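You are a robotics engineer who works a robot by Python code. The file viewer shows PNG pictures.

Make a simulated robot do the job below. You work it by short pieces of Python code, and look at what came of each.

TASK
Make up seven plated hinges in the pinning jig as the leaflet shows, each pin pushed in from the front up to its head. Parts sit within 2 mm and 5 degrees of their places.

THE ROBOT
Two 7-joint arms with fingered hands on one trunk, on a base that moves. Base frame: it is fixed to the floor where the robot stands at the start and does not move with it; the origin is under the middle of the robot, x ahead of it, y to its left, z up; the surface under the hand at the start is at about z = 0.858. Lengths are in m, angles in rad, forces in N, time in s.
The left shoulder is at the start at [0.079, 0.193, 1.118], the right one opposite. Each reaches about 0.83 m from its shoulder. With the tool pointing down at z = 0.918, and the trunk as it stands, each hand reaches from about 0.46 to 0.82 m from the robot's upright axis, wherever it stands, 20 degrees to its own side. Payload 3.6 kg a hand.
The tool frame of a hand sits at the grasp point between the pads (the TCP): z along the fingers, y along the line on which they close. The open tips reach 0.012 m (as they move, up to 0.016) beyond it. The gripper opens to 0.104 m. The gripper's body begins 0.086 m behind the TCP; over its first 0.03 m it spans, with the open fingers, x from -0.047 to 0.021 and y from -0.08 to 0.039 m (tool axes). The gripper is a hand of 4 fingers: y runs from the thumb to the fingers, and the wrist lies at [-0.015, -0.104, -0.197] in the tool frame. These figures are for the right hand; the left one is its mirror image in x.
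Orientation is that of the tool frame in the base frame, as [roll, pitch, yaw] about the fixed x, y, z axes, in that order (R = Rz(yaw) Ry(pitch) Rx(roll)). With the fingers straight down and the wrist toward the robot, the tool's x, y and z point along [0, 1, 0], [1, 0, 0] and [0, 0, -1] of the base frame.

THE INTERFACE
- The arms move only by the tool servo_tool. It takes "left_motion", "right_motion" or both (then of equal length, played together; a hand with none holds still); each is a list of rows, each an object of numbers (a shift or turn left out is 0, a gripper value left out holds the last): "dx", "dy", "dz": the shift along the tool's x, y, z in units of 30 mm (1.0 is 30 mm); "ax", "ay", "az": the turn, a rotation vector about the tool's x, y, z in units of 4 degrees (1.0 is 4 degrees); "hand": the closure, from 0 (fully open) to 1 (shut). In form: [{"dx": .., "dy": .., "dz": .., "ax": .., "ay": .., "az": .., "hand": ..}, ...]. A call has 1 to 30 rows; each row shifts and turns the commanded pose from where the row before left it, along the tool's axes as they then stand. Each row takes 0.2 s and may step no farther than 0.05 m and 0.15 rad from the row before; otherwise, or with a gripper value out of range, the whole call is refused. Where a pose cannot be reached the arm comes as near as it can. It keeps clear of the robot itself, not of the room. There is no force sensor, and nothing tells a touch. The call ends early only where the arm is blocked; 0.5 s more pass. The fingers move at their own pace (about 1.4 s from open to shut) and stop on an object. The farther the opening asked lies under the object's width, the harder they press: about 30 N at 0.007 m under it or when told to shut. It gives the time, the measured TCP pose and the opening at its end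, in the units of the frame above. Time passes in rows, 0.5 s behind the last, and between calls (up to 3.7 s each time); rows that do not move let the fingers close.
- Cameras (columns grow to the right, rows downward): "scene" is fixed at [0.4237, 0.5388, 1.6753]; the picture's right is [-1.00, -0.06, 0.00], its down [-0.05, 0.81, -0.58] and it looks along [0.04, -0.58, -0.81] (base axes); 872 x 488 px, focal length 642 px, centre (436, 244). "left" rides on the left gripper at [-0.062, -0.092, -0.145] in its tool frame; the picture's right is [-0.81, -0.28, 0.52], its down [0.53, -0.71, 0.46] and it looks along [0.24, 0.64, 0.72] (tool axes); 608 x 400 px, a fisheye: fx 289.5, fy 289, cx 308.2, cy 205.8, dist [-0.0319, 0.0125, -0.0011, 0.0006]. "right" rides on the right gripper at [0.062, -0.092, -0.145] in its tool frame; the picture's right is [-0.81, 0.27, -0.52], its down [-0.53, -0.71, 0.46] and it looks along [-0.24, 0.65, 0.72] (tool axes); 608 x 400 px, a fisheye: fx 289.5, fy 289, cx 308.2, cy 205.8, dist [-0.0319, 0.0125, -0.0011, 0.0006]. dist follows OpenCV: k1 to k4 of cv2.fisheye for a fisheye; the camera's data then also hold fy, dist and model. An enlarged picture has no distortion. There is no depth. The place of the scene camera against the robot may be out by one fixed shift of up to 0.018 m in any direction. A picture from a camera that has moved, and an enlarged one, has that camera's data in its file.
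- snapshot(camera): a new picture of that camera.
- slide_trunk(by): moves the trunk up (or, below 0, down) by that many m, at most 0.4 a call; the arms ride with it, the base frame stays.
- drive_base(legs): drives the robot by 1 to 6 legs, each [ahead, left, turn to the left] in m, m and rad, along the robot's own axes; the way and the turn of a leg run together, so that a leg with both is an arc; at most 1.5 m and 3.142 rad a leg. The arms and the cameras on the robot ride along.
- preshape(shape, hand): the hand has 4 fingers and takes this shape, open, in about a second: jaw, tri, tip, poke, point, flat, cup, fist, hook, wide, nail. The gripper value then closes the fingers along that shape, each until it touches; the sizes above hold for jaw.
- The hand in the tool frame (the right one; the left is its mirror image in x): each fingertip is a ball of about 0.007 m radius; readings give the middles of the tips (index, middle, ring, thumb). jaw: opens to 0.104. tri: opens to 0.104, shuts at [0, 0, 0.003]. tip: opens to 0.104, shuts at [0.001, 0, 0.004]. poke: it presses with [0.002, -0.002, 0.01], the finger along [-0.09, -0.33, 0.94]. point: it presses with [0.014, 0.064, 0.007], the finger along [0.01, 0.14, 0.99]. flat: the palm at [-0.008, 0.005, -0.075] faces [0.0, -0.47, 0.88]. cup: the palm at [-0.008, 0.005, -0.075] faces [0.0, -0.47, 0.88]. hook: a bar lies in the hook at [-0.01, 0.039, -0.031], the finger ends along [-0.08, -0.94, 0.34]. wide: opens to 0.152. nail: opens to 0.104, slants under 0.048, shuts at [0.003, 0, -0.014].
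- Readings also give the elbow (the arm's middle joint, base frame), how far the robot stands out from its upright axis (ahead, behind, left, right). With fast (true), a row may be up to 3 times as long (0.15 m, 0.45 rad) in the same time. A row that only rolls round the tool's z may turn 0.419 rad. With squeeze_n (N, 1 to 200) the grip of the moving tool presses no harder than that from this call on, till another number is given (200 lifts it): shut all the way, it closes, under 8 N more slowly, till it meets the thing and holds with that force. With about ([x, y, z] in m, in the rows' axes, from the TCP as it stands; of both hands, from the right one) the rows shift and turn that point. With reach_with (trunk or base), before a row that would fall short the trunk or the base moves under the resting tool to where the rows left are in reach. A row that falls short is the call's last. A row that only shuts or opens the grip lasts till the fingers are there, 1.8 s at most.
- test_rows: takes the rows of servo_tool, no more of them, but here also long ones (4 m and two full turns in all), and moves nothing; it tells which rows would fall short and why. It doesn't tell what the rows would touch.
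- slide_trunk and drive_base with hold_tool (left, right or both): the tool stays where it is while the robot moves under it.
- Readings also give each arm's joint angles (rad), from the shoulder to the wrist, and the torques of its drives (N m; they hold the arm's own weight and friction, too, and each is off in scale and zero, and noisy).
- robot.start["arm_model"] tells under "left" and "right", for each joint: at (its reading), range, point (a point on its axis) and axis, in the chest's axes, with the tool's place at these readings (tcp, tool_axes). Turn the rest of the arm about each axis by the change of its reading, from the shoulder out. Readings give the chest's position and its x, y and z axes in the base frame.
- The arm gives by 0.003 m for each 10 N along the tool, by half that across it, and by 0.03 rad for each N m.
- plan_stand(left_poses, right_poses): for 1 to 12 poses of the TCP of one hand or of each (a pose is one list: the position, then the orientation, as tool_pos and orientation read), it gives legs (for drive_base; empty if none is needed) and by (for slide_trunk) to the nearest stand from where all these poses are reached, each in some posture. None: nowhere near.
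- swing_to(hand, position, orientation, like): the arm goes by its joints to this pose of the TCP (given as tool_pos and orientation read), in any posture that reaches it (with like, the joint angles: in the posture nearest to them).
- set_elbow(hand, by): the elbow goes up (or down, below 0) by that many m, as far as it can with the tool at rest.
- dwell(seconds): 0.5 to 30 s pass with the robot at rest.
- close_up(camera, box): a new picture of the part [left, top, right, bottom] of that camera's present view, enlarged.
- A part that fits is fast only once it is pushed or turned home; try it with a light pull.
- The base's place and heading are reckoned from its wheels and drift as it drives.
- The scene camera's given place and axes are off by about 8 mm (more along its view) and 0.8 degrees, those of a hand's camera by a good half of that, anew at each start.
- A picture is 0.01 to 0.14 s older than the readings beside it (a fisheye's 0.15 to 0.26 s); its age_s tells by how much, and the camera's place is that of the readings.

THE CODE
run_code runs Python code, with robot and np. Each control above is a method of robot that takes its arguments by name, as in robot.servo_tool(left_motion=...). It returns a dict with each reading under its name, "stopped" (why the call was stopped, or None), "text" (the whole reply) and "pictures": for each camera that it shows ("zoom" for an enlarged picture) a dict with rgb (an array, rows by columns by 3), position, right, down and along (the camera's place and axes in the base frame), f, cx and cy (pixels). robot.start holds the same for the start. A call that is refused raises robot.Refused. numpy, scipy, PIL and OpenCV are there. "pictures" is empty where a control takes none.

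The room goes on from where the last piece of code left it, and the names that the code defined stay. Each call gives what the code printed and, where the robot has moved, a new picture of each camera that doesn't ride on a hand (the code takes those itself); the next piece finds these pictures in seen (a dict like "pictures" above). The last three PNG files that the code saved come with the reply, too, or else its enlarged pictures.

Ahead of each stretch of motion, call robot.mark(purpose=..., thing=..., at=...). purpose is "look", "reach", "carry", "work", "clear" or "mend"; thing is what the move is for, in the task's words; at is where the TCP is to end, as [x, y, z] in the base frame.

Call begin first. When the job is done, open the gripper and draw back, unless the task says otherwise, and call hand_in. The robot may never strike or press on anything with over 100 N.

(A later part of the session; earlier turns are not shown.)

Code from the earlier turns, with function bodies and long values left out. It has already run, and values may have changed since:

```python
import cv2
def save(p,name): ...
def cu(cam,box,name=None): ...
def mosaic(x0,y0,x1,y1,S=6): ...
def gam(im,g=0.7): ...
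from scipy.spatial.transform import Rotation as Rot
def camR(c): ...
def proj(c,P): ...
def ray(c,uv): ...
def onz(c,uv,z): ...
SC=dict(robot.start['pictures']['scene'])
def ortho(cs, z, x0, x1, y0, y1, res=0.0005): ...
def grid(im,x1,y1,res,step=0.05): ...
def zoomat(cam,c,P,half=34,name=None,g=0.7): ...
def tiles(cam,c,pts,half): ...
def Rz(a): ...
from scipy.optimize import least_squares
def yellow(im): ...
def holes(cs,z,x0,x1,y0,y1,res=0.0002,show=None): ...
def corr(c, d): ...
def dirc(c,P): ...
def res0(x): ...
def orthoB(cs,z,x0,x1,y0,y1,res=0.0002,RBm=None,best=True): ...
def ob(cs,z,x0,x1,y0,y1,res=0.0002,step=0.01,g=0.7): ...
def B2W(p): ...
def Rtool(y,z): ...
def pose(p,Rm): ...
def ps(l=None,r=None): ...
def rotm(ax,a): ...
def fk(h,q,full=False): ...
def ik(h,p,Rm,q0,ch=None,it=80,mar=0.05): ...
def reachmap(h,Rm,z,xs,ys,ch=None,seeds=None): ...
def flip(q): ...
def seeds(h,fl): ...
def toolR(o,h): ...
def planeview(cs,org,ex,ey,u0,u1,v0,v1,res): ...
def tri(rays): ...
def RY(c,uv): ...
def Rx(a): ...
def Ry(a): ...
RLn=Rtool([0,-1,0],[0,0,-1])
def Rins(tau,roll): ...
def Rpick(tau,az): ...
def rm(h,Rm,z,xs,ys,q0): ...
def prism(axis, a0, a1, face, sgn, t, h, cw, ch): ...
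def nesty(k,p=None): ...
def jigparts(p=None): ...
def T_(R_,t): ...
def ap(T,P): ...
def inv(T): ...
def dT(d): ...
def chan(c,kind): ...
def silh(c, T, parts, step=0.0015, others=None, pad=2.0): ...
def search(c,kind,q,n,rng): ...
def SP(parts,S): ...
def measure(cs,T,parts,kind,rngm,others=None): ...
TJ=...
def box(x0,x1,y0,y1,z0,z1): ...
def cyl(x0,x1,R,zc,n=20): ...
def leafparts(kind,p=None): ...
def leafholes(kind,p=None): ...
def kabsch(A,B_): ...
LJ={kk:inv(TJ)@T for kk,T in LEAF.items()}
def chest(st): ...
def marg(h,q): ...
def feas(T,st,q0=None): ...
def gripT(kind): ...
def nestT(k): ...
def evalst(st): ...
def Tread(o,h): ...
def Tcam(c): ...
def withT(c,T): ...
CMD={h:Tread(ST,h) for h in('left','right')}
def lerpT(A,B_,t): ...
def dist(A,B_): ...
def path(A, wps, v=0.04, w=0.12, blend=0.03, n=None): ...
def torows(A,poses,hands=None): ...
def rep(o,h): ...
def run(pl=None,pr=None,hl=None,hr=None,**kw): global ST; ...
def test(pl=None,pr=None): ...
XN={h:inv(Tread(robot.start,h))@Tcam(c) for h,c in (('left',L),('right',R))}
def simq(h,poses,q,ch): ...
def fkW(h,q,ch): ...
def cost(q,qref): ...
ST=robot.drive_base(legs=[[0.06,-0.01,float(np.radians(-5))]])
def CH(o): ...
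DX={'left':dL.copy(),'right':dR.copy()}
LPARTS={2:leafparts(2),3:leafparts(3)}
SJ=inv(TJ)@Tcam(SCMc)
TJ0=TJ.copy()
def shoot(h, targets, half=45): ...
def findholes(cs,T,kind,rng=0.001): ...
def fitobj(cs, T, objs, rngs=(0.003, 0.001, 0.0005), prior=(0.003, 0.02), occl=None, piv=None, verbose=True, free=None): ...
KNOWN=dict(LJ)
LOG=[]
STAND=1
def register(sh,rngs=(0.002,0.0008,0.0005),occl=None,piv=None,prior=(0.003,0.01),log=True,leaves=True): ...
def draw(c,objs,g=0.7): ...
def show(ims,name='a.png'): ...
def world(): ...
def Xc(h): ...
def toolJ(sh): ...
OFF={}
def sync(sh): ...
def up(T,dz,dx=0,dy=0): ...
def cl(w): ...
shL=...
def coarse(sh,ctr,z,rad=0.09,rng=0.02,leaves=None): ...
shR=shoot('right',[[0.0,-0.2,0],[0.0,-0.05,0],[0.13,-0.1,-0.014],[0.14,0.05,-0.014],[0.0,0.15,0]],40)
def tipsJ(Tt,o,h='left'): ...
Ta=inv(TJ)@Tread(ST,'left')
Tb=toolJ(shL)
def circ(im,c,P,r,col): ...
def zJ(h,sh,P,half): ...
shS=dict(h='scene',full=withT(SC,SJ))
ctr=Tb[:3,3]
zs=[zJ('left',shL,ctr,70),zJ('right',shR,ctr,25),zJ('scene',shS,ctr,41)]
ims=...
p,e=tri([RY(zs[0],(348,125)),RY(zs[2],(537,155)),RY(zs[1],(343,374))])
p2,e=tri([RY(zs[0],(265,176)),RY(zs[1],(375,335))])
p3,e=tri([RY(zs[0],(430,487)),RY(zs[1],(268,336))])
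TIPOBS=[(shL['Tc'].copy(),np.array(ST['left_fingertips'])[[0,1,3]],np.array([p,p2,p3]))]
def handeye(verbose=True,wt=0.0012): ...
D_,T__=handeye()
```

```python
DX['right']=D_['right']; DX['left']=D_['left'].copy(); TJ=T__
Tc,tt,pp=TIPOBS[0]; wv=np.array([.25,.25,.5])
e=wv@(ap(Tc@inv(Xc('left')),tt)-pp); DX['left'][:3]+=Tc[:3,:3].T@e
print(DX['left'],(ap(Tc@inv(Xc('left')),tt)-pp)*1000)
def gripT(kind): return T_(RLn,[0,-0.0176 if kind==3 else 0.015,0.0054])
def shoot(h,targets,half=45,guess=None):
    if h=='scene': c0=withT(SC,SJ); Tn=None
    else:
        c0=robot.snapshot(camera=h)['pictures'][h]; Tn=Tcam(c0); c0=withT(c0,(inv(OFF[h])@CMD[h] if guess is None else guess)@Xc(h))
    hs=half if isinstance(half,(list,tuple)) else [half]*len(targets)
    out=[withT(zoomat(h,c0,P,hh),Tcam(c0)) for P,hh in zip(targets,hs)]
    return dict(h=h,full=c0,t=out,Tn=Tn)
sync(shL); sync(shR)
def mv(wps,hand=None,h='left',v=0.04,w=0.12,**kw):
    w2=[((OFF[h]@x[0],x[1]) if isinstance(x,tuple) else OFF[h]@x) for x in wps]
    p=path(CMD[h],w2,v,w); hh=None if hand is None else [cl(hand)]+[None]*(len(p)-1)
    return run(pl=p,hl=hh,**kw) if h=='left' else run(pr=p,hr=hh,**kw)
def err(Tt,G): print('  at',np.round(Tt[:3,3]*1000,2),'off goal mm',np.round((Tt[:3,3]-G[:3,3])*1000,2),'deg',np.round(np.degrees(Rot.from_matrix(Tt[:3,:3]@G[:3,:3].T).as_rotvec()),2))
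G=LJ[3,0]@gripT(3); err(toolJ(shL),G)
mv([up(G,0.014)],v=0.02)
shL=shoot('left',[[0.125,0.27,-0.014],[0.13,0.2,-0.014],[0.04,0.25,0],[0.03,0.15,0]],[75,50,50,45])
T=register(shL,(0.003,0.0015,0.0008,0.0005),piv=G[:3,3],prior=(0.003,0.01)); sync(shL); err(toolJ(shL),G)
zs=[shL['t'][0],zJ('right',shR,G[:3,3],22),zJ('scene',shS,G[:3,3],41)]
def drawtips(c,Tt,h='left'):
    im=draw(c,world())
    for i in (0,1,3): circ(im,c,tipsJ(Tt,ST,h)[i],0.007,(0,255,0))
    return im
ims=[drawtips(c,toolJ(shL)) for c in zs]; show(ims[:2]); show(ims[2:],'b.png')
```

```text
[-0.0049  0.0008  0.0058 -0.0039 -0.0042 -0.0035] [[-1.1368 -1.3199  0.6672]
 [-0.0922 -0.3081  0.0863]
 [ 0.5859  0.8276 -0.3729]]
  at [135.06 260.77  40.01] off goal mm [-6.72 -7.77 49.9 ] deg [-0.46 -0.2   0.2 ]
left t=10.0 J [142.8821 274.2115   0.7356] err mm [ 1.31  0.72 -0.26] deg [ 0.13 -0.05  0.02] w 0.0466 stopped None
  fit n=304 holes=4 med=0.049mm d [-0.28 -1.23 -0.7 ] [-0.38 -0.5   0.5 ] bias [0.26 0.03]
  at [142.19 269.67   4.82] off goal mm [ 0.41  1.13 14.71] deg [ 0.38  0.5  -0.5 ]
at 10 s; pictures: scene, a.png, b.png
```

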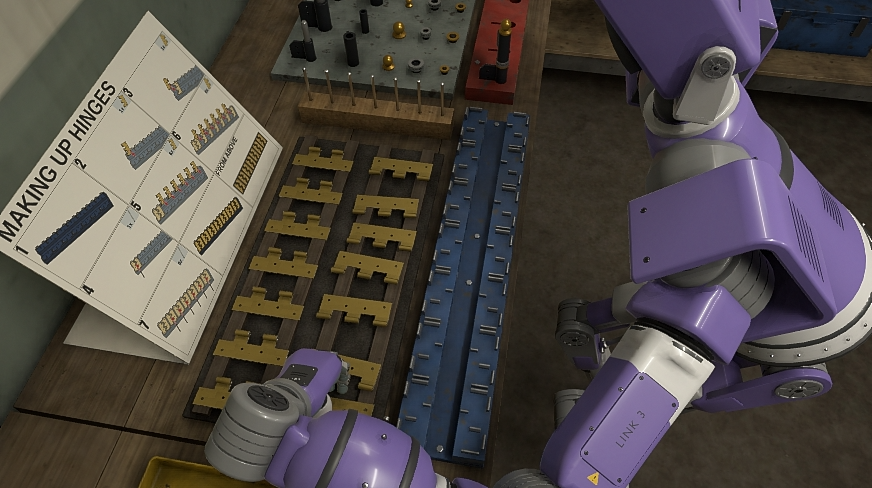

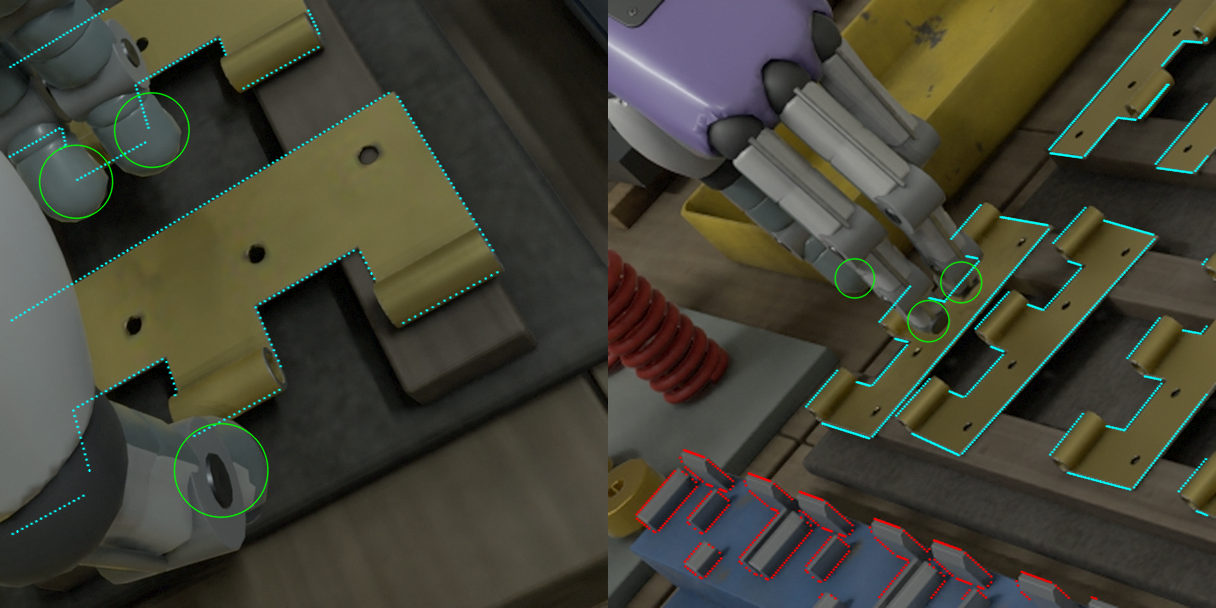

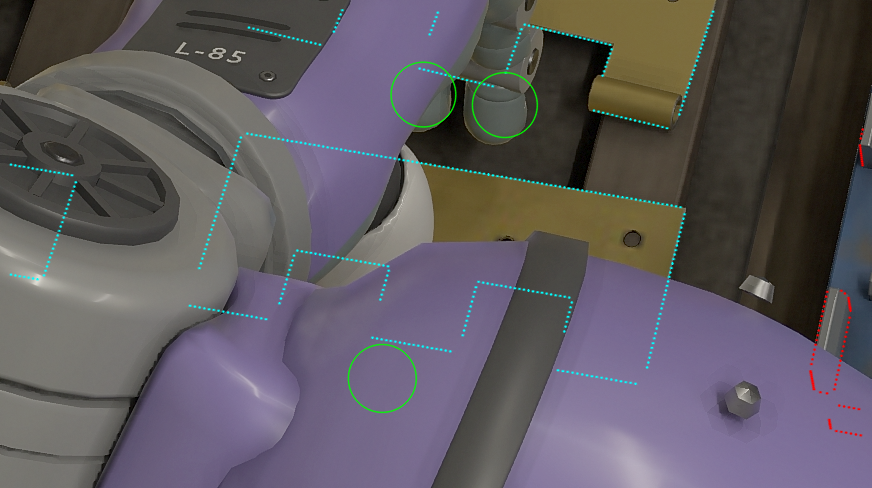

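```python
for tg,hf in (([[0.125,0.27,-0.014],[0.13,0.2,-0.014],[0.04,0.25,0],[0.03,0.15,0]],[75,50,50,45]),([[0.11,0.27,-0.014],[0.13,0.1,-0.014],[0.03,0.2,0],[0.03,0.05,0],[-0.03,0.1,0],[0.13,0.2,-0.014]],[50,40,45,40,45,50]),([[0.10,0.2,-0.014]],[130])):
    s_=shoot('left',tg,hf); T=register(s_,(0.001,0.0005,0.0005),piv=G[:3,3],log=False); err(toolJ(s_),G)
show([draw(s_['t'][0],world()),gam(s_['full']['rgb'])])
```

```text
fit n=292 holes=4 med=0.070mm d [-0.   -0.11 -0.14] [-0.05 -0.03 -0.02] bias [0.29 0.  ]
  at [142.2  269.77   4.97] off goal mm [ 0.42  1.23 14.85] deg [ 0.42  0.52 -0.49]
  fit n=633 holes=9 med=0.067mm d [-0.06  0.17  0.22] [-0.01  0.01  0.02] bias [0.3  0.02]
  at [142.25 269.49   4.61] off goal mm [ 0.48  0.96 14.49] deg [ 0.39  0.49 -0.52]
  fit n=1184 holes=6 med=0.124mm d [ 0.02 -0.07  0.05] [-0.09  0.01 -0.  ] bias [ 0.27 -0.  ]
  at [142.17 269.71   4.78] off goal mm [ 0.39  1.18 14.66] deg [ 0.47  0.48 -0.5 ]
at 10 s; pictures: a.png
```

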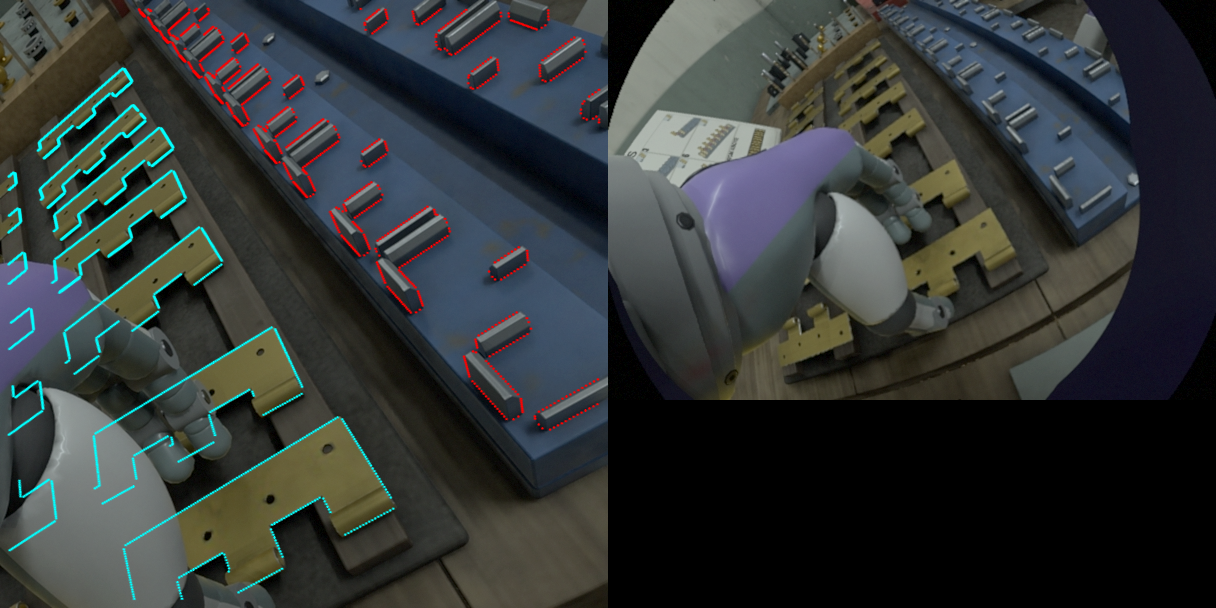

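```python
print(ST['time_s'],ST['left_tool_pos'],ST['left_orientation'])
ST=robot.dwell(seconds=0.5); print(ST['time_s'],ST['left_tool_pos'],ST['left_orientation'])
shL=shoot('left',[[0.11,0.27,-0.014],[0.13,0.1,-0.014],[0.03,0.2,0],[0.03,0.05,0],[-0.03,0.1,0],[0.13,0.2,-0.014]],[50,40,45,40,45,50]); T=register(shL,(0.001,0.0005,0.0005),piv=G[:3,3],log=False); err(toolJ(shL),G)
print(shL['full']['age_s'])
```

```text
10.0 [0.576, 0.2539, 0.8907] [-3.133, 0.003, -0.121]
10.5 [0.5759, 0.2539, 0.8907] [-3.133, 0.003, -0.121]
  fit n=644 holes=9 med=0.066mm d [0.15 0.32 1.69] [-0.05  0.01  0.02] bias [0.31 0.02]
  at [142.04 269.34   3.13] off goal mm [ 0.26  0.8  13.02] deg [ 0.43  0.49 -0.53]
0.239
at 10 s; pictures: scene, 164_zoom.png, 165_zoom.png, 166_zoom.png
```

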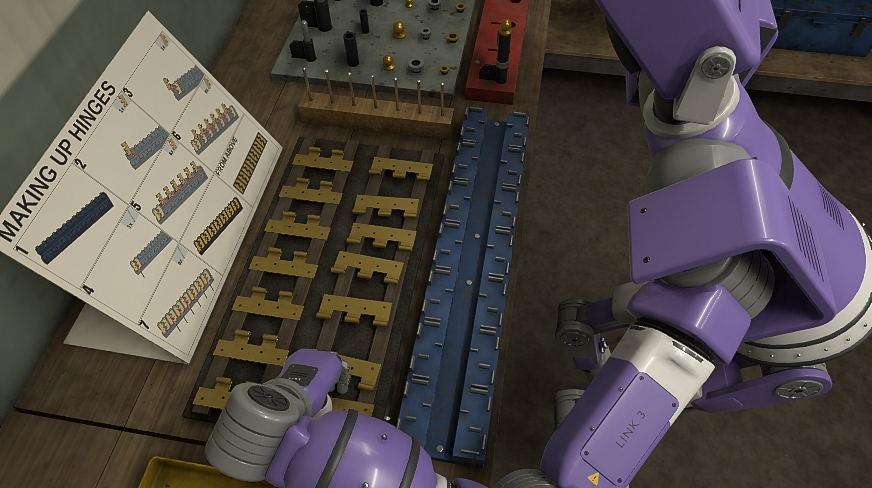

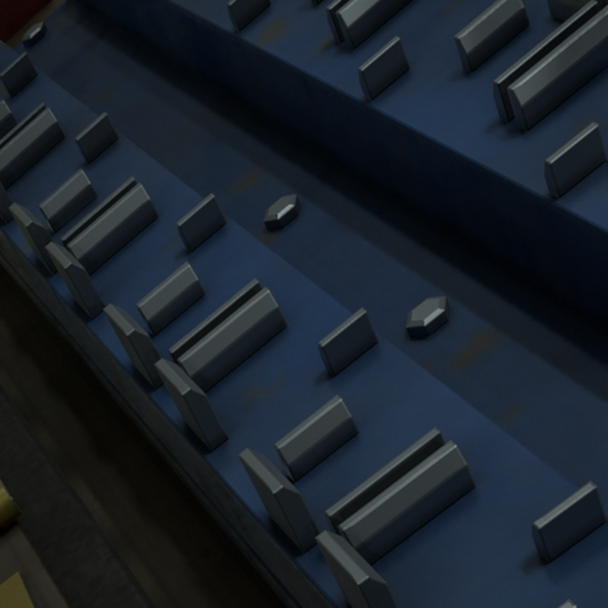

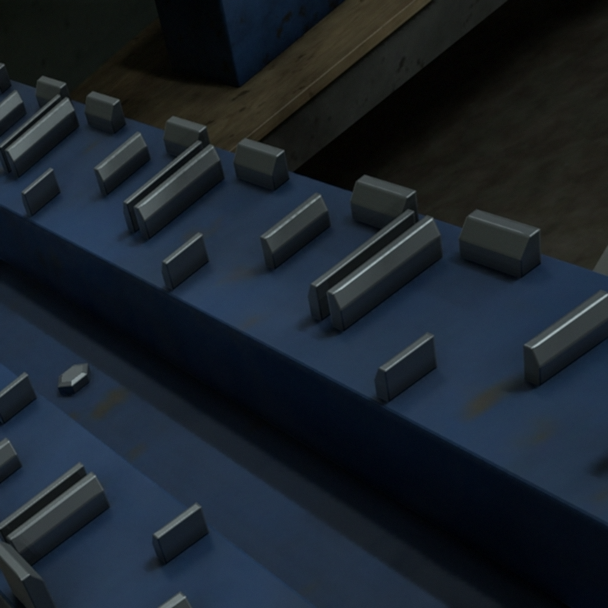

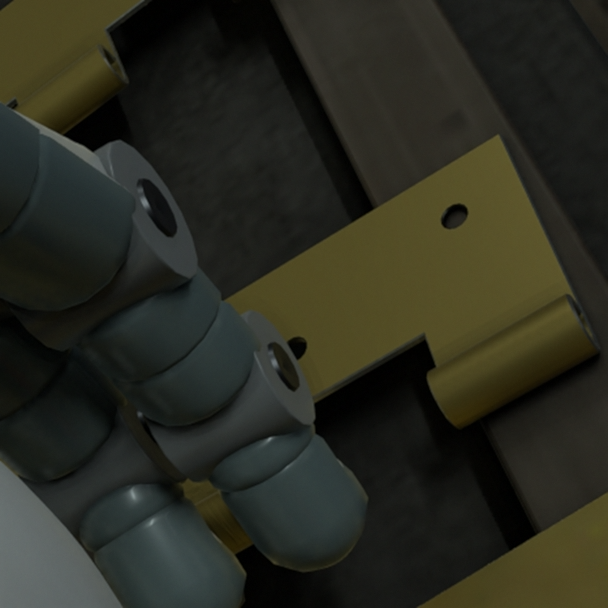

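```python
del LOG[4:]; LOG.append((1,'left',shL['Tn'],shL['Tc']))
shR=shoot('right',[[0.0,-0.16,0],[0.0,-0.05,0],[0.13,-0.1,-0.014],[0.14,0.05,-0.014],[0.0,0.15,0],[0.14,0.22,-0.014],[0.27,0.1,-0.014]],[40,40,35,30,30,25,30])
T=register(shR,(0.005,0.003,0.0015,0.0008,0.0005),piv=[0.05,0.1,0],prior=(0.005,0.02)); sync(shR); sync(shL)
ctr=toolJ(shL)[:3,3]
zs=[zJ('left',shL,ctr,62),zJ('right',shR,ctr,16),zJ('scene',shS,ctr+[0,-0.02,0],41)]
ims=[drawtips(c,toolJ(shL)) for c in zs]; show(ims[:2]); show(ims[2:],'b.png')
for c in zs: print(proj(c,tipsJ(toolJ(shL),ST)[[0,1,3]]).round().tolist())
```

```text
fit n=5306 holes=45 med=0.114mm d [ 0.51 -0.05 -0.43] [ 0.1   0.08 -0.06] bias [0.38 0.03]
[[306.0, 91.0], [209.0, 157.0], [394.0, 525.0]]
[[345.0, 348.0], [378.0, 310.0], [271.0, 305.0]]
[[493.0, 215.0], [411.0, 204.0], [370.0, 488.0]]
at 10 s; pictures: a.png, b.png
```

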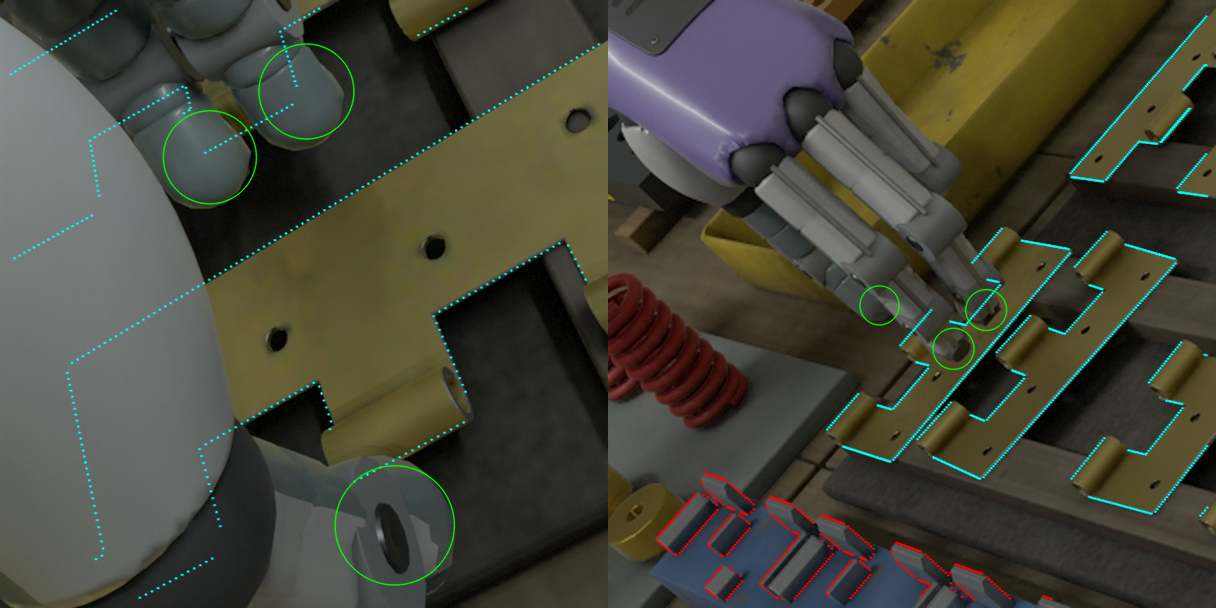

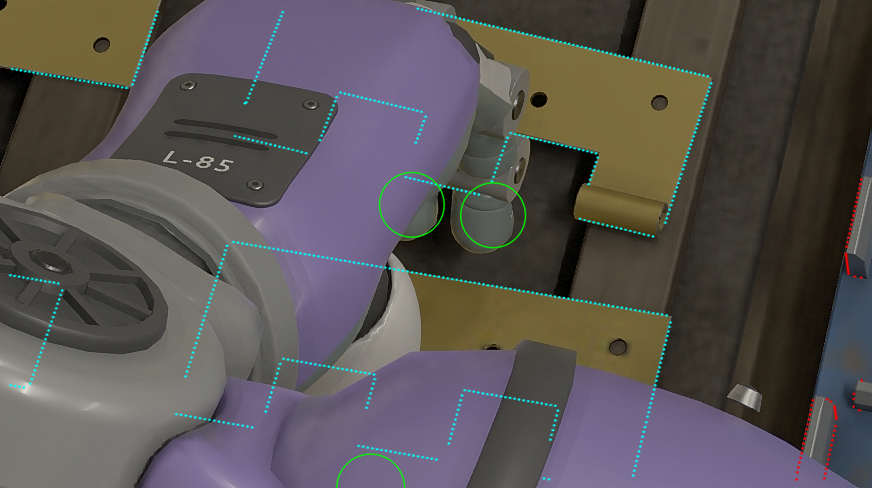

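```python
pp=[]
for o_ in ([RY(zs[0],(299,104)),RY(zs[1],(344,346)),RY(zs[2],(482,222))],[RY(zs[0],(205,163)),RY(zs[1],(377,309)),RY(zs[2],(407,209))],[RY(zs[0],(397,515)),RY(zs[1],(264,301))]):
    p,e=tri(o_); pp.append(p); print(p*1000,np.array(e)*1000)
pp=np.array(pp); tt=np.array(ST['left_fingertips'])[[0,1,3]]; TIPOBS=[(shL['Tc'].copy(),tt,pp)]
D_,T__=handeye(); DX['right']=D_['right']; DX['left']=D_['left'].copy(); TJ=T__
Tc=shL['Tc']; e=wv@(ap(Tc@inv(Xc('left')),tt)-pp); DX['left'][:3]+=Tc[:3,:3].T@e
print(DX['left'],(ap(Tc@inv(Xc('left')),tt)-pp)*1000); sync(shL); sync(shR); err(toolJ(shL),G)
```

```text
[134.2343 241.0248  -0.9694] [0.3687 0.6219 0.4207]
[151.4021 240.789   -1.1904] [0.4171 0.3837 0.214 ]
[140.8082 301.9433   2.9962] [0.4698 0.4698]
left [-0.0048 -0.0008  0.008  -0.0009 -0.0005 -0.0038] right [-0.0002 -0.0093  0.0048 -0.0038 -0.0017  0.0027] J [ 0.008   0.0049 -0.0012 -0.0017 -0.0021  0.0019] [ 0.      0.      0.     -0.0008 -0.0015 -0.0029]
[[-0.8  0.5 -1.6 -0.2 -0.2  0.4]
 [-0.4  0.4  2.5 -0.9  0.4  0.5]
 [-1.4 -0.  -1.1 -0.4 -0.4 -0.1]
 [ 0.  -1.7  2.4  0.1  0.1 -0.1]
 [ 1.7  3.2 -0.  -1.1  0.1  0.2]
 [ 0.4  1.9 -5.2  1.1 -0.3 -0.6]]
[[-0.1  0.9  0.9]
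 [ 0.7  1.8  1.1]
 [ 2.4  2.8 -1.5]]
[-0.0052  0.0015  0.0072 -0.0009 -0.0005 -0.0038] [[-1.441  -1.1808  1.1569]
 [-0.604  -0.2639  1.3037]
 [ 1.0075  0.7315 -1.2369]]
  at [141.91 270.05   4.49] off goal mm [ 0.14  1.52 14.38] deg [ 0.46  0.27 -0.35]
at 10 s; pictures: none, as the robot has not moved
```

```python
def gripT(kind): return T_(RLn,[-0.0005,-0.0177,0.0062])
G=LJ[3,0]@gripT(3)
p=path(CMD['left'],[OFF['left']@G],v=0.012); n=len(p)
run(pl=p+[p[-1]]*3,hl=[None]*(n+1)+[1.0,None],squeeze_n=8)
print(ST['left_fingertips'],ST['left_grip_width'])
del KNOWN[3,0]
shL=shoot('left',[[0.125,0.27,-0.014],[0.11,0.27,-0.014],[0.13,0.1,-0.014],[0.03,0.2,0],[0.03,0.05,0],[0.13,0.2,-0.014]],[75,50,40,45,40,50])
T=register(shL,(0.002,0.001,0.0005),piv=G[:3,3]); sync(shL); err(toolJ(shL),G)
TL=fitobj(shL['t'][:2],LJ[3,0],[(3,np.eye(4))],(0.002,0.001,0.0005),prior=(0.003,0.05))
zs=[shL['t'][0],zJ('right',shR,G[:3,3],16)]
KNOWN[3,0]=TL; show([drawtips(c,toolJ(shL)) for c in zs]); del KNOWN[3,0]
```

```text
left t=12.7 J [141.6038 271.7369  -8.7748] err mm [ 1.02 -0.72  2.52] deg [-0.1   0.08  0.01] w 0.0344 stopped None
[[-0.0091, 0.0219, 0.0037], [0.0086, 0.0241, 0.0038], [0.0249, -0.0073, -0.0586], [-0.0001, -0.025, 0.0036]] 0.0344
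  fit n=360 holes=7 med=0.081mm d [-1.87  1.23 -0.89] [ 0.23 -0.09 -0.11] bias [0.23 0.03]
  at [143.15 267.22  -8.19] off goal mm [ 1.88 -1.22  0.89] deg [-0.23  0.09  0.11]
  fit n=161 holes=3 med=0.034mm d [ 0.38 -1.36 -0.34] [ 0.63  0.82 -1.03] bias [0.27 0.  ]
at 13 s; pictures: scene, a.png
```

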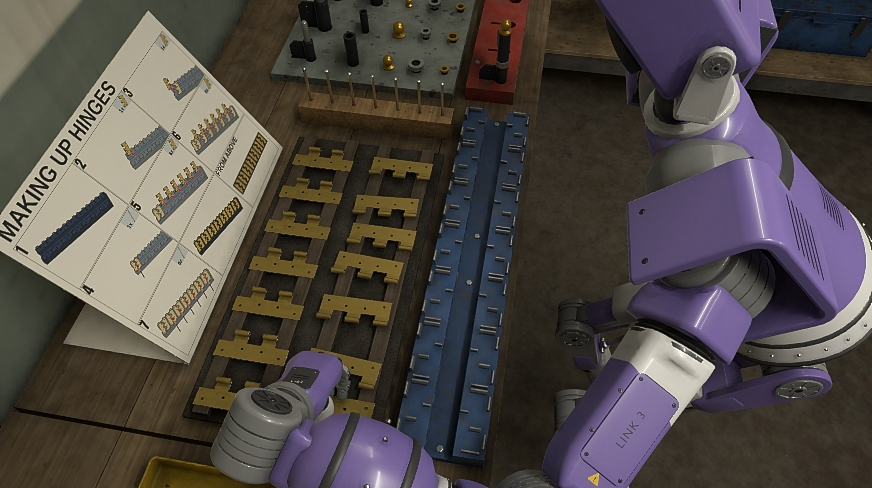

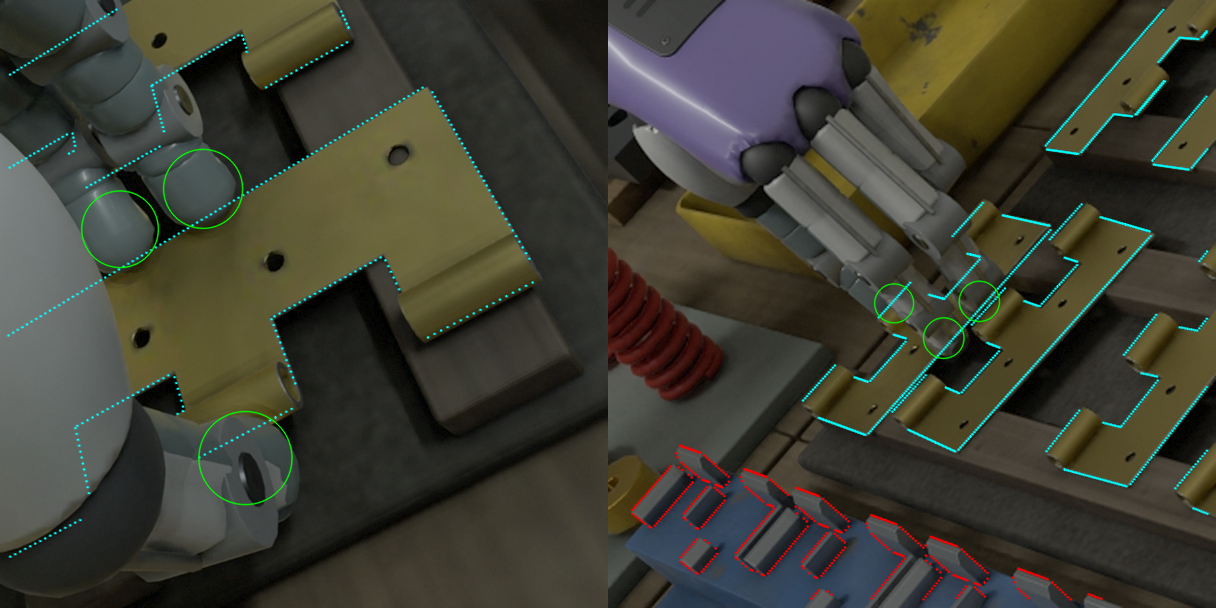

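```python
INH=inv(toolJ(shL))@TL; print(INH)
def mvs(wps,v=0.04,w=0.12,hand=None,settle=2,**kw):
    w2=[((OFF['left']@x[0],x[1]) if isinstance(x,tuple) else OFF['left']@x) for x in wps]
    p=path(CMD['left'],w2,v,w); p=p+[p[-1]]*settle
    hh=None if hand is None else [cl(hand)]+[None]*(len(p)-1)
    return run(pl=p,hl=hh,**kw)
def now(): return inv(OFF['left'])@CMD['left']
N=nestT(0)@inv(INH)
robot.mark(purpose='carry',thing='three-knuckle leaf',at=list(map(float,(OFF['left']@N)[:3,3])))
mvs([(up(now(),0.05),0.025),up(N,0.036),(up(N,0.017),0.015)],v=0.035)
print(ST['left_fingertips'])
def heldparts(kind,TL): return [ap(TL,V) for V in LPARTS[kind]]
def lookheld(kind,k,rngs=(0.004,0.002,0.001,0.0005),extra=None):
    global INH,shL,TL
    TLg=now()@INH; y=nesty(k); sg=-1 if kind==3 else 1
    tg=[ap(TLg,[-0.012,sg*0.016,0]),ap(TLg,[-0.033,sg*0.018,0]),[-0.03,y-0.07,0],[0.02,y-0.12,0],[-0.03,y-0.2,0],[0.13,y-0.15,-0.014],[-0.04,y+0.04,0]]
    shL=shoot('left',tg,[80,50,50,45,45,45,50])
    register(shL,rngs,piv=TLg[:3,3],occl=heldparts(kind,TLg)); sync(shL)
    TL=fitobj(shL['t'][:2],toolJ(shL)@INH,[(kind,np.eye(4))],(0.002,0.001,0.0005,0.0004),prior=(0.003,0.05),piv=[0,sg*0.018,0]); INH=inv(toolJ(shL))@TL
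    err(TL,nestT(k))
    return draw(shL['t'][0],world()+[(kind,TL,(0,255,0))])
im=lookheld(3,0)
z=zJ('right',shR,TL[:3,3],16)
show([im,draw(z,world()+[(3,TL,(0,255,0))])])
```

```text
[[ 0.9997  0.02    0.0126 -0.001 ]
 [ 0.0198 -0.9997  0.0152 -0.0176]
 [ 0.0129 -0.0149 -0.9998  0.0074]
 [ 0.      0.      0.      1.    ]]
left t=15.5 J [ -2.8851 243.2167  21.431 ] err mm [-1.42  0.6   0.09] deg [ 0.04  0.06 -0.13] w 0.0303 stopped None
[[-0.0082, 0.0228, 0.0036], [0.0101, 0.0172, 0.0022], [0.0251, -0.0038, -0.0648], [0.0, -0.0219, 0.0022]]
  fit n=281 holes=0 med=0.034mm d [0.57 0.02 0.55] [-0.13  0.18  0.17] bias [0.   0.04]
  fit n=38 holes=0 med=0.035mm d [ 1.04 -1.67 -2.95] [ 1.61 -0.22  2.36] bias [0.09 0.  ]
  at [ -0.27 253.88  14.  ] off goal mm [-0.27 -1.7  14.  ] deg [ 1.74 -0.41  2.2 ]
at 16 s; pictures: scene, a.png
```

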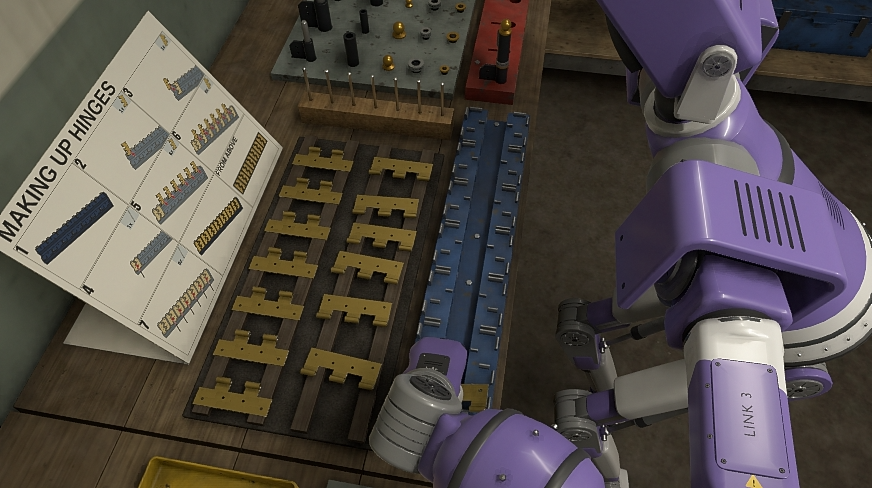

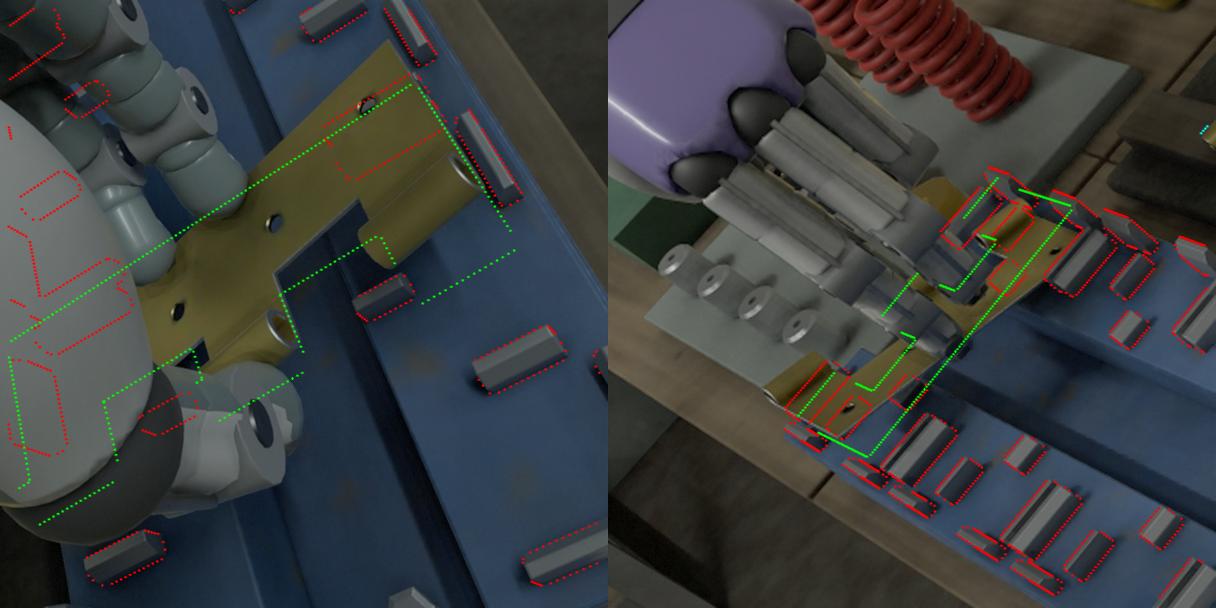

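```python
def pnp(obs,T0):
    s=least_squares(lambda x:np.concatenate([proj(c,ap(T0@dT(x),P))-np.array(uv) for c,P,uv in obs]),np.zeros(6),x_scale=0.01); print('pnp',np.abs(s.fun).max()); return T0@dT(s.x)
c=shL['t'][0]; Hh=leafholes(3)
TL=pnp([(c,Hh[0],(367,105)),(c,Hh[1],(274,222)),(c,Hh[2],(178,312)),(c,[-0.0498,-0.0364,0.0008],(390,42)),(c,[-0.0096,-0.013,0.0008],(275,274)),(c,[-0.0308,-0.013,0.0008],(360,199)),(c,[-0.0096,0,0.0037],(281,330)),(z,Hh[0],(241,408)),(z,Hh[3],(449,250))],TL)
TL=fitobj(shL['t'][:2]+[z],TL,[(3,np.eye(4))],(0.001,0.0005,0.0004),prior=(0.003,0.05)); err(TL,nestT(0)); INH=inv(toolJ(shL))@TL
print(ap(inv(TL),tipsJ(toolJ(shL),ST))*1000)
show([draw(c,[(3,TL,(0,255,0))]),draw(z,[(3,TL,(0,255,0))])])
z2=zJ('left',shL,ap(TL,[0,-0.02,0]),50); show([gam(z2['rgb'],0.6)],'b.png')
```

```text
pnp 2.302263387916298
  fit n=236 holes=2 med=0.070mm d [-0.07 -0.06  0.84] [ 0.13  0.05 -0.04] bias [0.25 0.  ]
  at [ -2.26 252.36  17.57] off goal mm [-2.26 -3.22 17.57] deg [ 7.16 13.85  2.77]
[[ -7.8527 -36.3568   6.1198]
 [  9.7687 -30.8704  11.3732]
 [  8.5415  -0.7674  76.5445]
 [  1.942    7.9692   3.56  ]]
at 16 s; pictures: a.png, b.png
```

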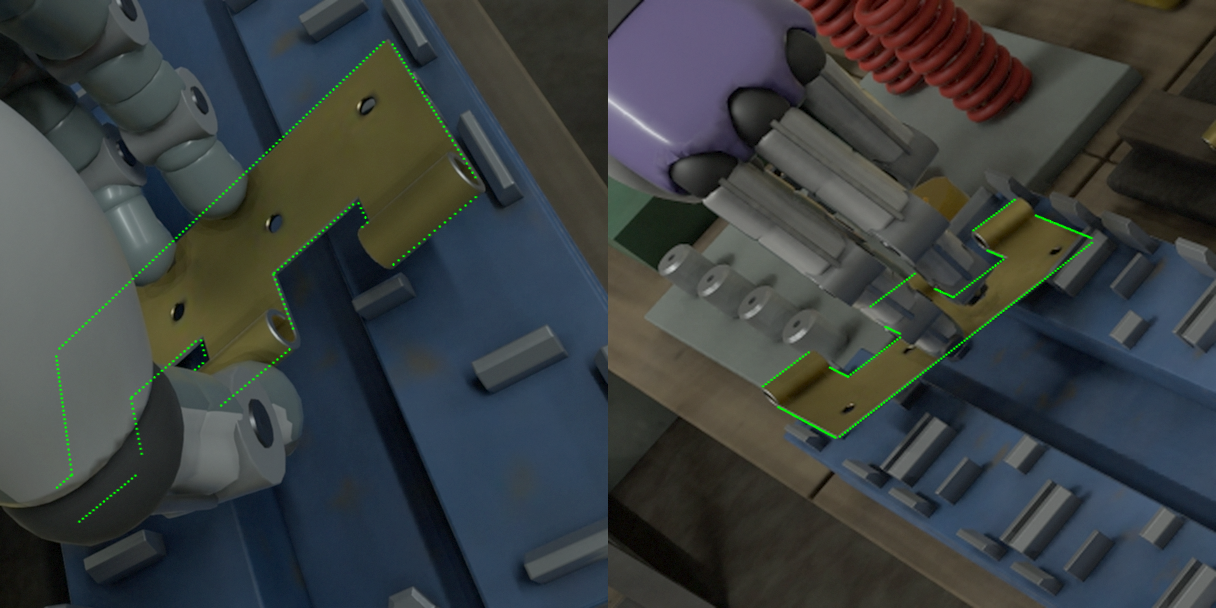

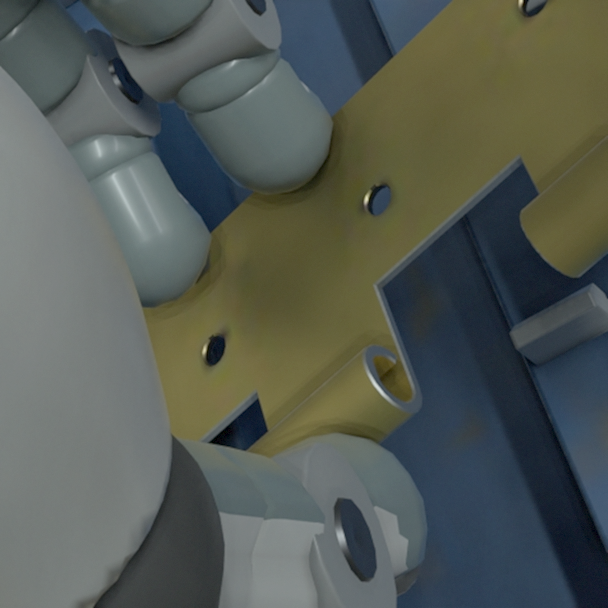

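```python
N=nestT(0)@inv(INH)
p=path(CMD['left'],[OFF['left']@up(N,0.008,-0.0006)],v=0.012,w=0.09); t=test(pl=p)
if 'every row' in t:
    robot.mark(purpose='carry',thing='three-knuckle leaf',at=list(map(float,(OFF['left']@N)[:3,3])))
    run(pl=p+[p[-1]]*2); print(ST['left_fingertips'])
    im=lookheld(3,0)
    z=zJ('right',shR,TL[:3,3],16)
    show([im,draw(z,world()+[(3,TL,(0,255,0))])])
```

```text
every row is in reach
left fingertips at the last pose, as now bent (base frame): [[0.419, 0.221, 0.9], [0.436, 0.225, 0.905], [0.439, 0.255, 0.971], [0.434, 0.264, 0.898]]
left t=17.1 J [ -0.6078 246.8261  14.8336] err mm [ 1.66 -0.27  0.94] deg [ 0.02 -0.13 -0.22] w 0.03 stopped None
[[-0.0087, 0.0234, 0.0037], [0.0101, 0.0172, 0.0022], [0.0251, -0.0038, -0.0648], [-0.0001, -0.0221, 0.0022]]
  fit n=428 holes=0 med=0.036mm d [-2.15  0.83 -1.15] [-0.06  0.27  0.08] bias [-0.04  0.05]
  fit n=90 holes=3 med=0.028mm d [-1.26  0.6  -0.21] [ 2.87  8.28 -0.24] bias [0.37 0.  ]
  at [  0.43 255.33   9.84] off goal mm [ 0.43 -0.26  9.84] deg [ 2.94  8.01 -0.31]
at 17 s; pictures: scene, a.png
```

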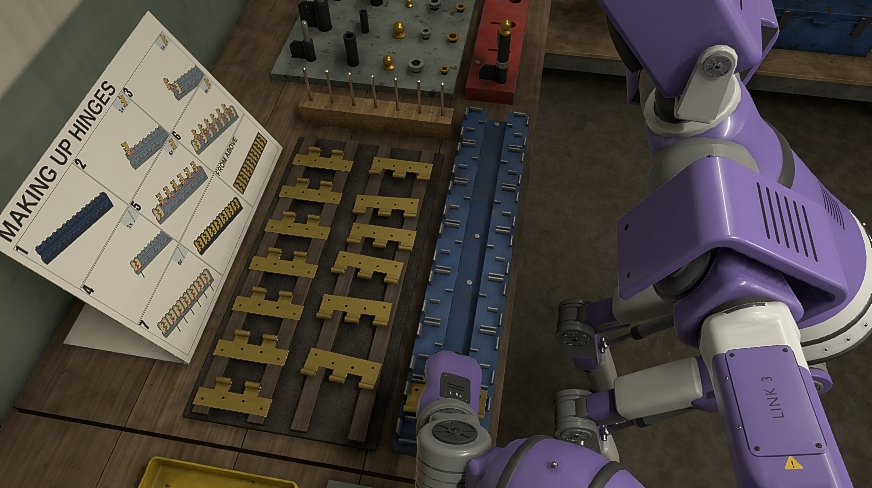

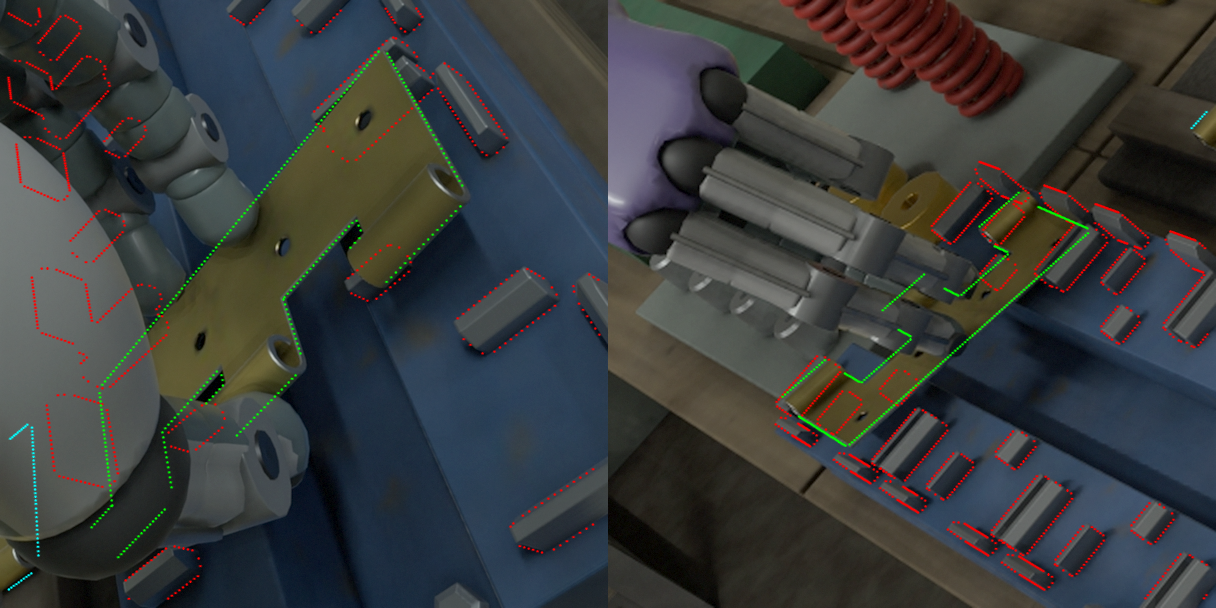

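```python
mvs([up(now(),-0.0085,-0.0007,0.0002)],v=0.005); print(ST['left_fingertips'])
INH=inv(now())@up(nestT(0),0.001)
im=lookheld(3,0)
z=zJ('right',shR,TL[:3,3],16)
show([im,draw(z,world()+[(3,TL,(0,255,0))])])
```

```text
left t=18.4 J [ -1.4908 246.5341   7.5346] err mm [ 1.48 -0.74  2.13] deg [ 0.14 -0.08 -0.13] w 0.0283 stopped None
[[-0.0084, 0.0217, 0.0042], [0.0101, 0.0172, 0.0022], [0.0251, -0.0038, -0.0648], [-0.0013, -0.0219, 0.0027]]
  fit n=390 holes=0 med=0.036mm d [ 0.02 -0.27 -0.46] [-0.05 -0.16 -0.09] bias [-0.1   0.06]
  fit n=60 holes=3 med=0.018mm d [-0.29  0.11 -0.14] [-0.08  0.41 -1.39] bias [0.33 0.  ]
  at [  0.13 255.96   1.29] off goal mm [0.13 0.38 1.29] deg [-0.03  0.58 -1.3 ]
at 18 s; pictures: scene, a.png
```

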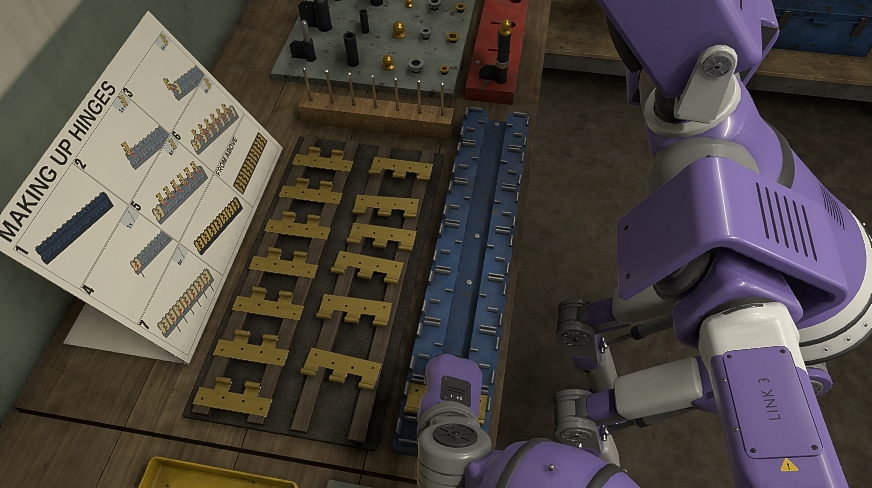

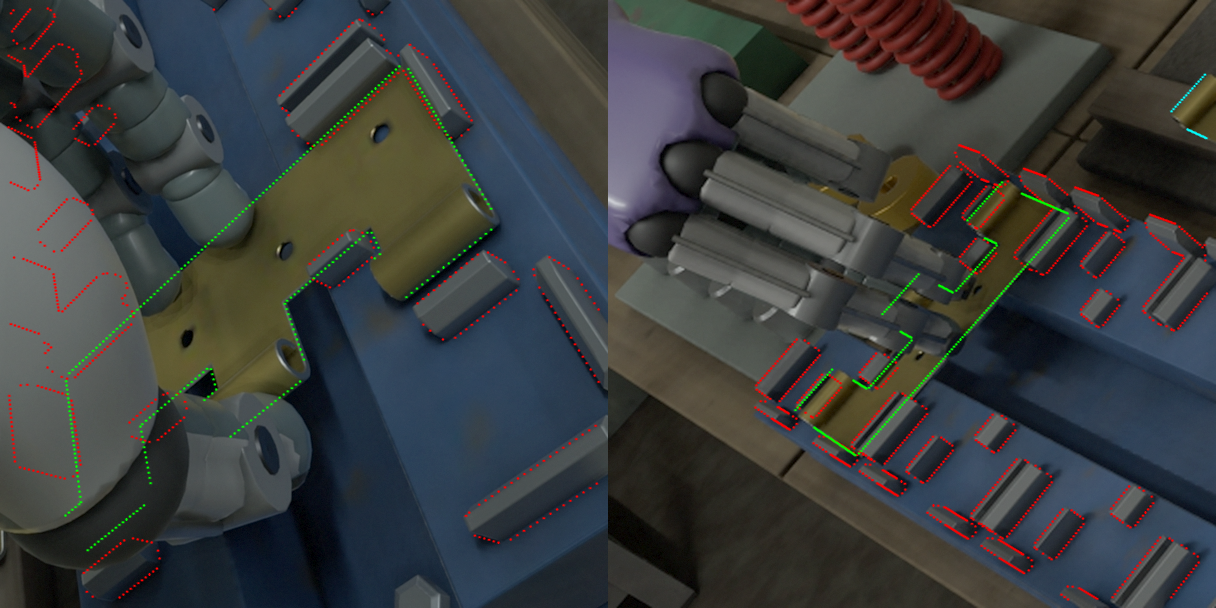

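```python
robot.mark(purpose='clear',thing='three-knuckle leaf',at=list(map(float,CMD['left'][:3,3])))
run(pl=[CMD['left']]*2,hl=[cl(0.048),None]); print(ST['left_fingertips'])
im=lookheld(3,0)
z=zJ('right',shR,TL[:3,3],16)
z3=zJ('left',shL,ap(TL,[-0.045,0,0.003]),25)
show([im,gam(z3['rgb'],0.6)])
```

```text
left t=20.0 J [ -2.2038 245.7459   6.5344] err mm [ 0.68 -1.44  1.13] deg [ 0.15  0.03 -0.24] w 0.0481 stopped None
[[-0.0097, 0.0319, 0.0043], [0.0077, 0.0312, 0.0044], [0.0248, -0.006, -0.056], [0.0, -0.0315, 0.0031]]
  fit n=394 holes=0 med=0.039mm d [-0.04  0.47  1.18] [-0.02 -0.02  0.11] bias [-0.03  0.05]
  fit n=65 holes=3 med=0.030mm d [0.07 0.14 1.14] [ 0.16 -0.27  0.72] bias [0.33 0.  ]
  at [  0.03 255.64   1.3 ] off goal mm [0.03 0.05 1.3 ] deg [ 0.15  0.33 -0.7 ]
at 20 s; pictures: scene, a.png
```

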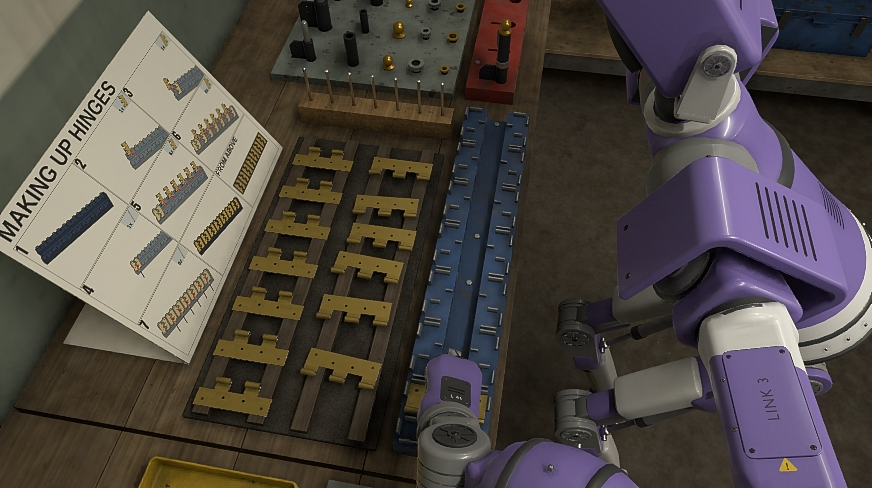

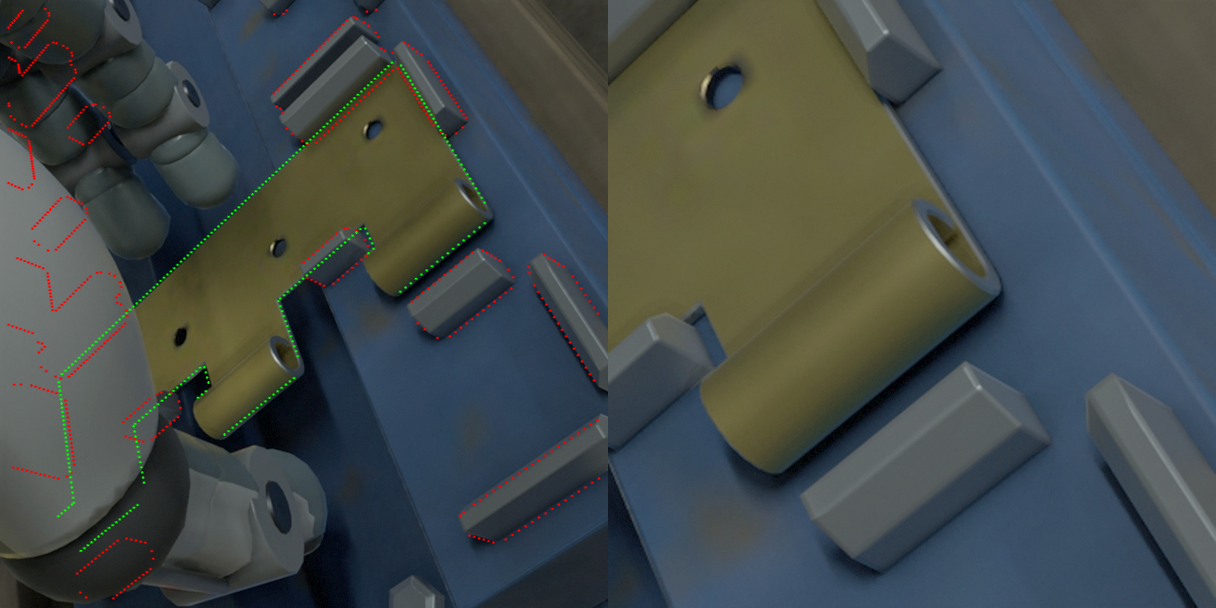

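```python
z4=zJ('left',shL,ap(TL,[-0.0096,0,0.003]),25); print(z3['f'],z4['f'])
a=planeview(z3,ap(TL,[-0.0498,0,0]),-TL[:3,1],-TL[:3,2],-0.008,0.016,-0.012,0.004,0.00003)
b=planeview(z4,ap(TL,[-0.0096,0,0]),-TL[:3,1],-TL[:3,2],-0.008,0.016,-0.012,0.004,0.00003)
for im in (a,b):
    for k in range(-12,5): cv2.line(im,(0,int((k+12)/0.03)),(6,int((k+12)/0.03)),(255,0,0),1)
    cv2.circle(im,(int(8/0.03),int((12-3.7)/0.03)),int(3.7/0.03),(255,0,0),1)
show([a,b])
```

```text
2268.1 2268.1
at 20 s; pictures: a.png
```

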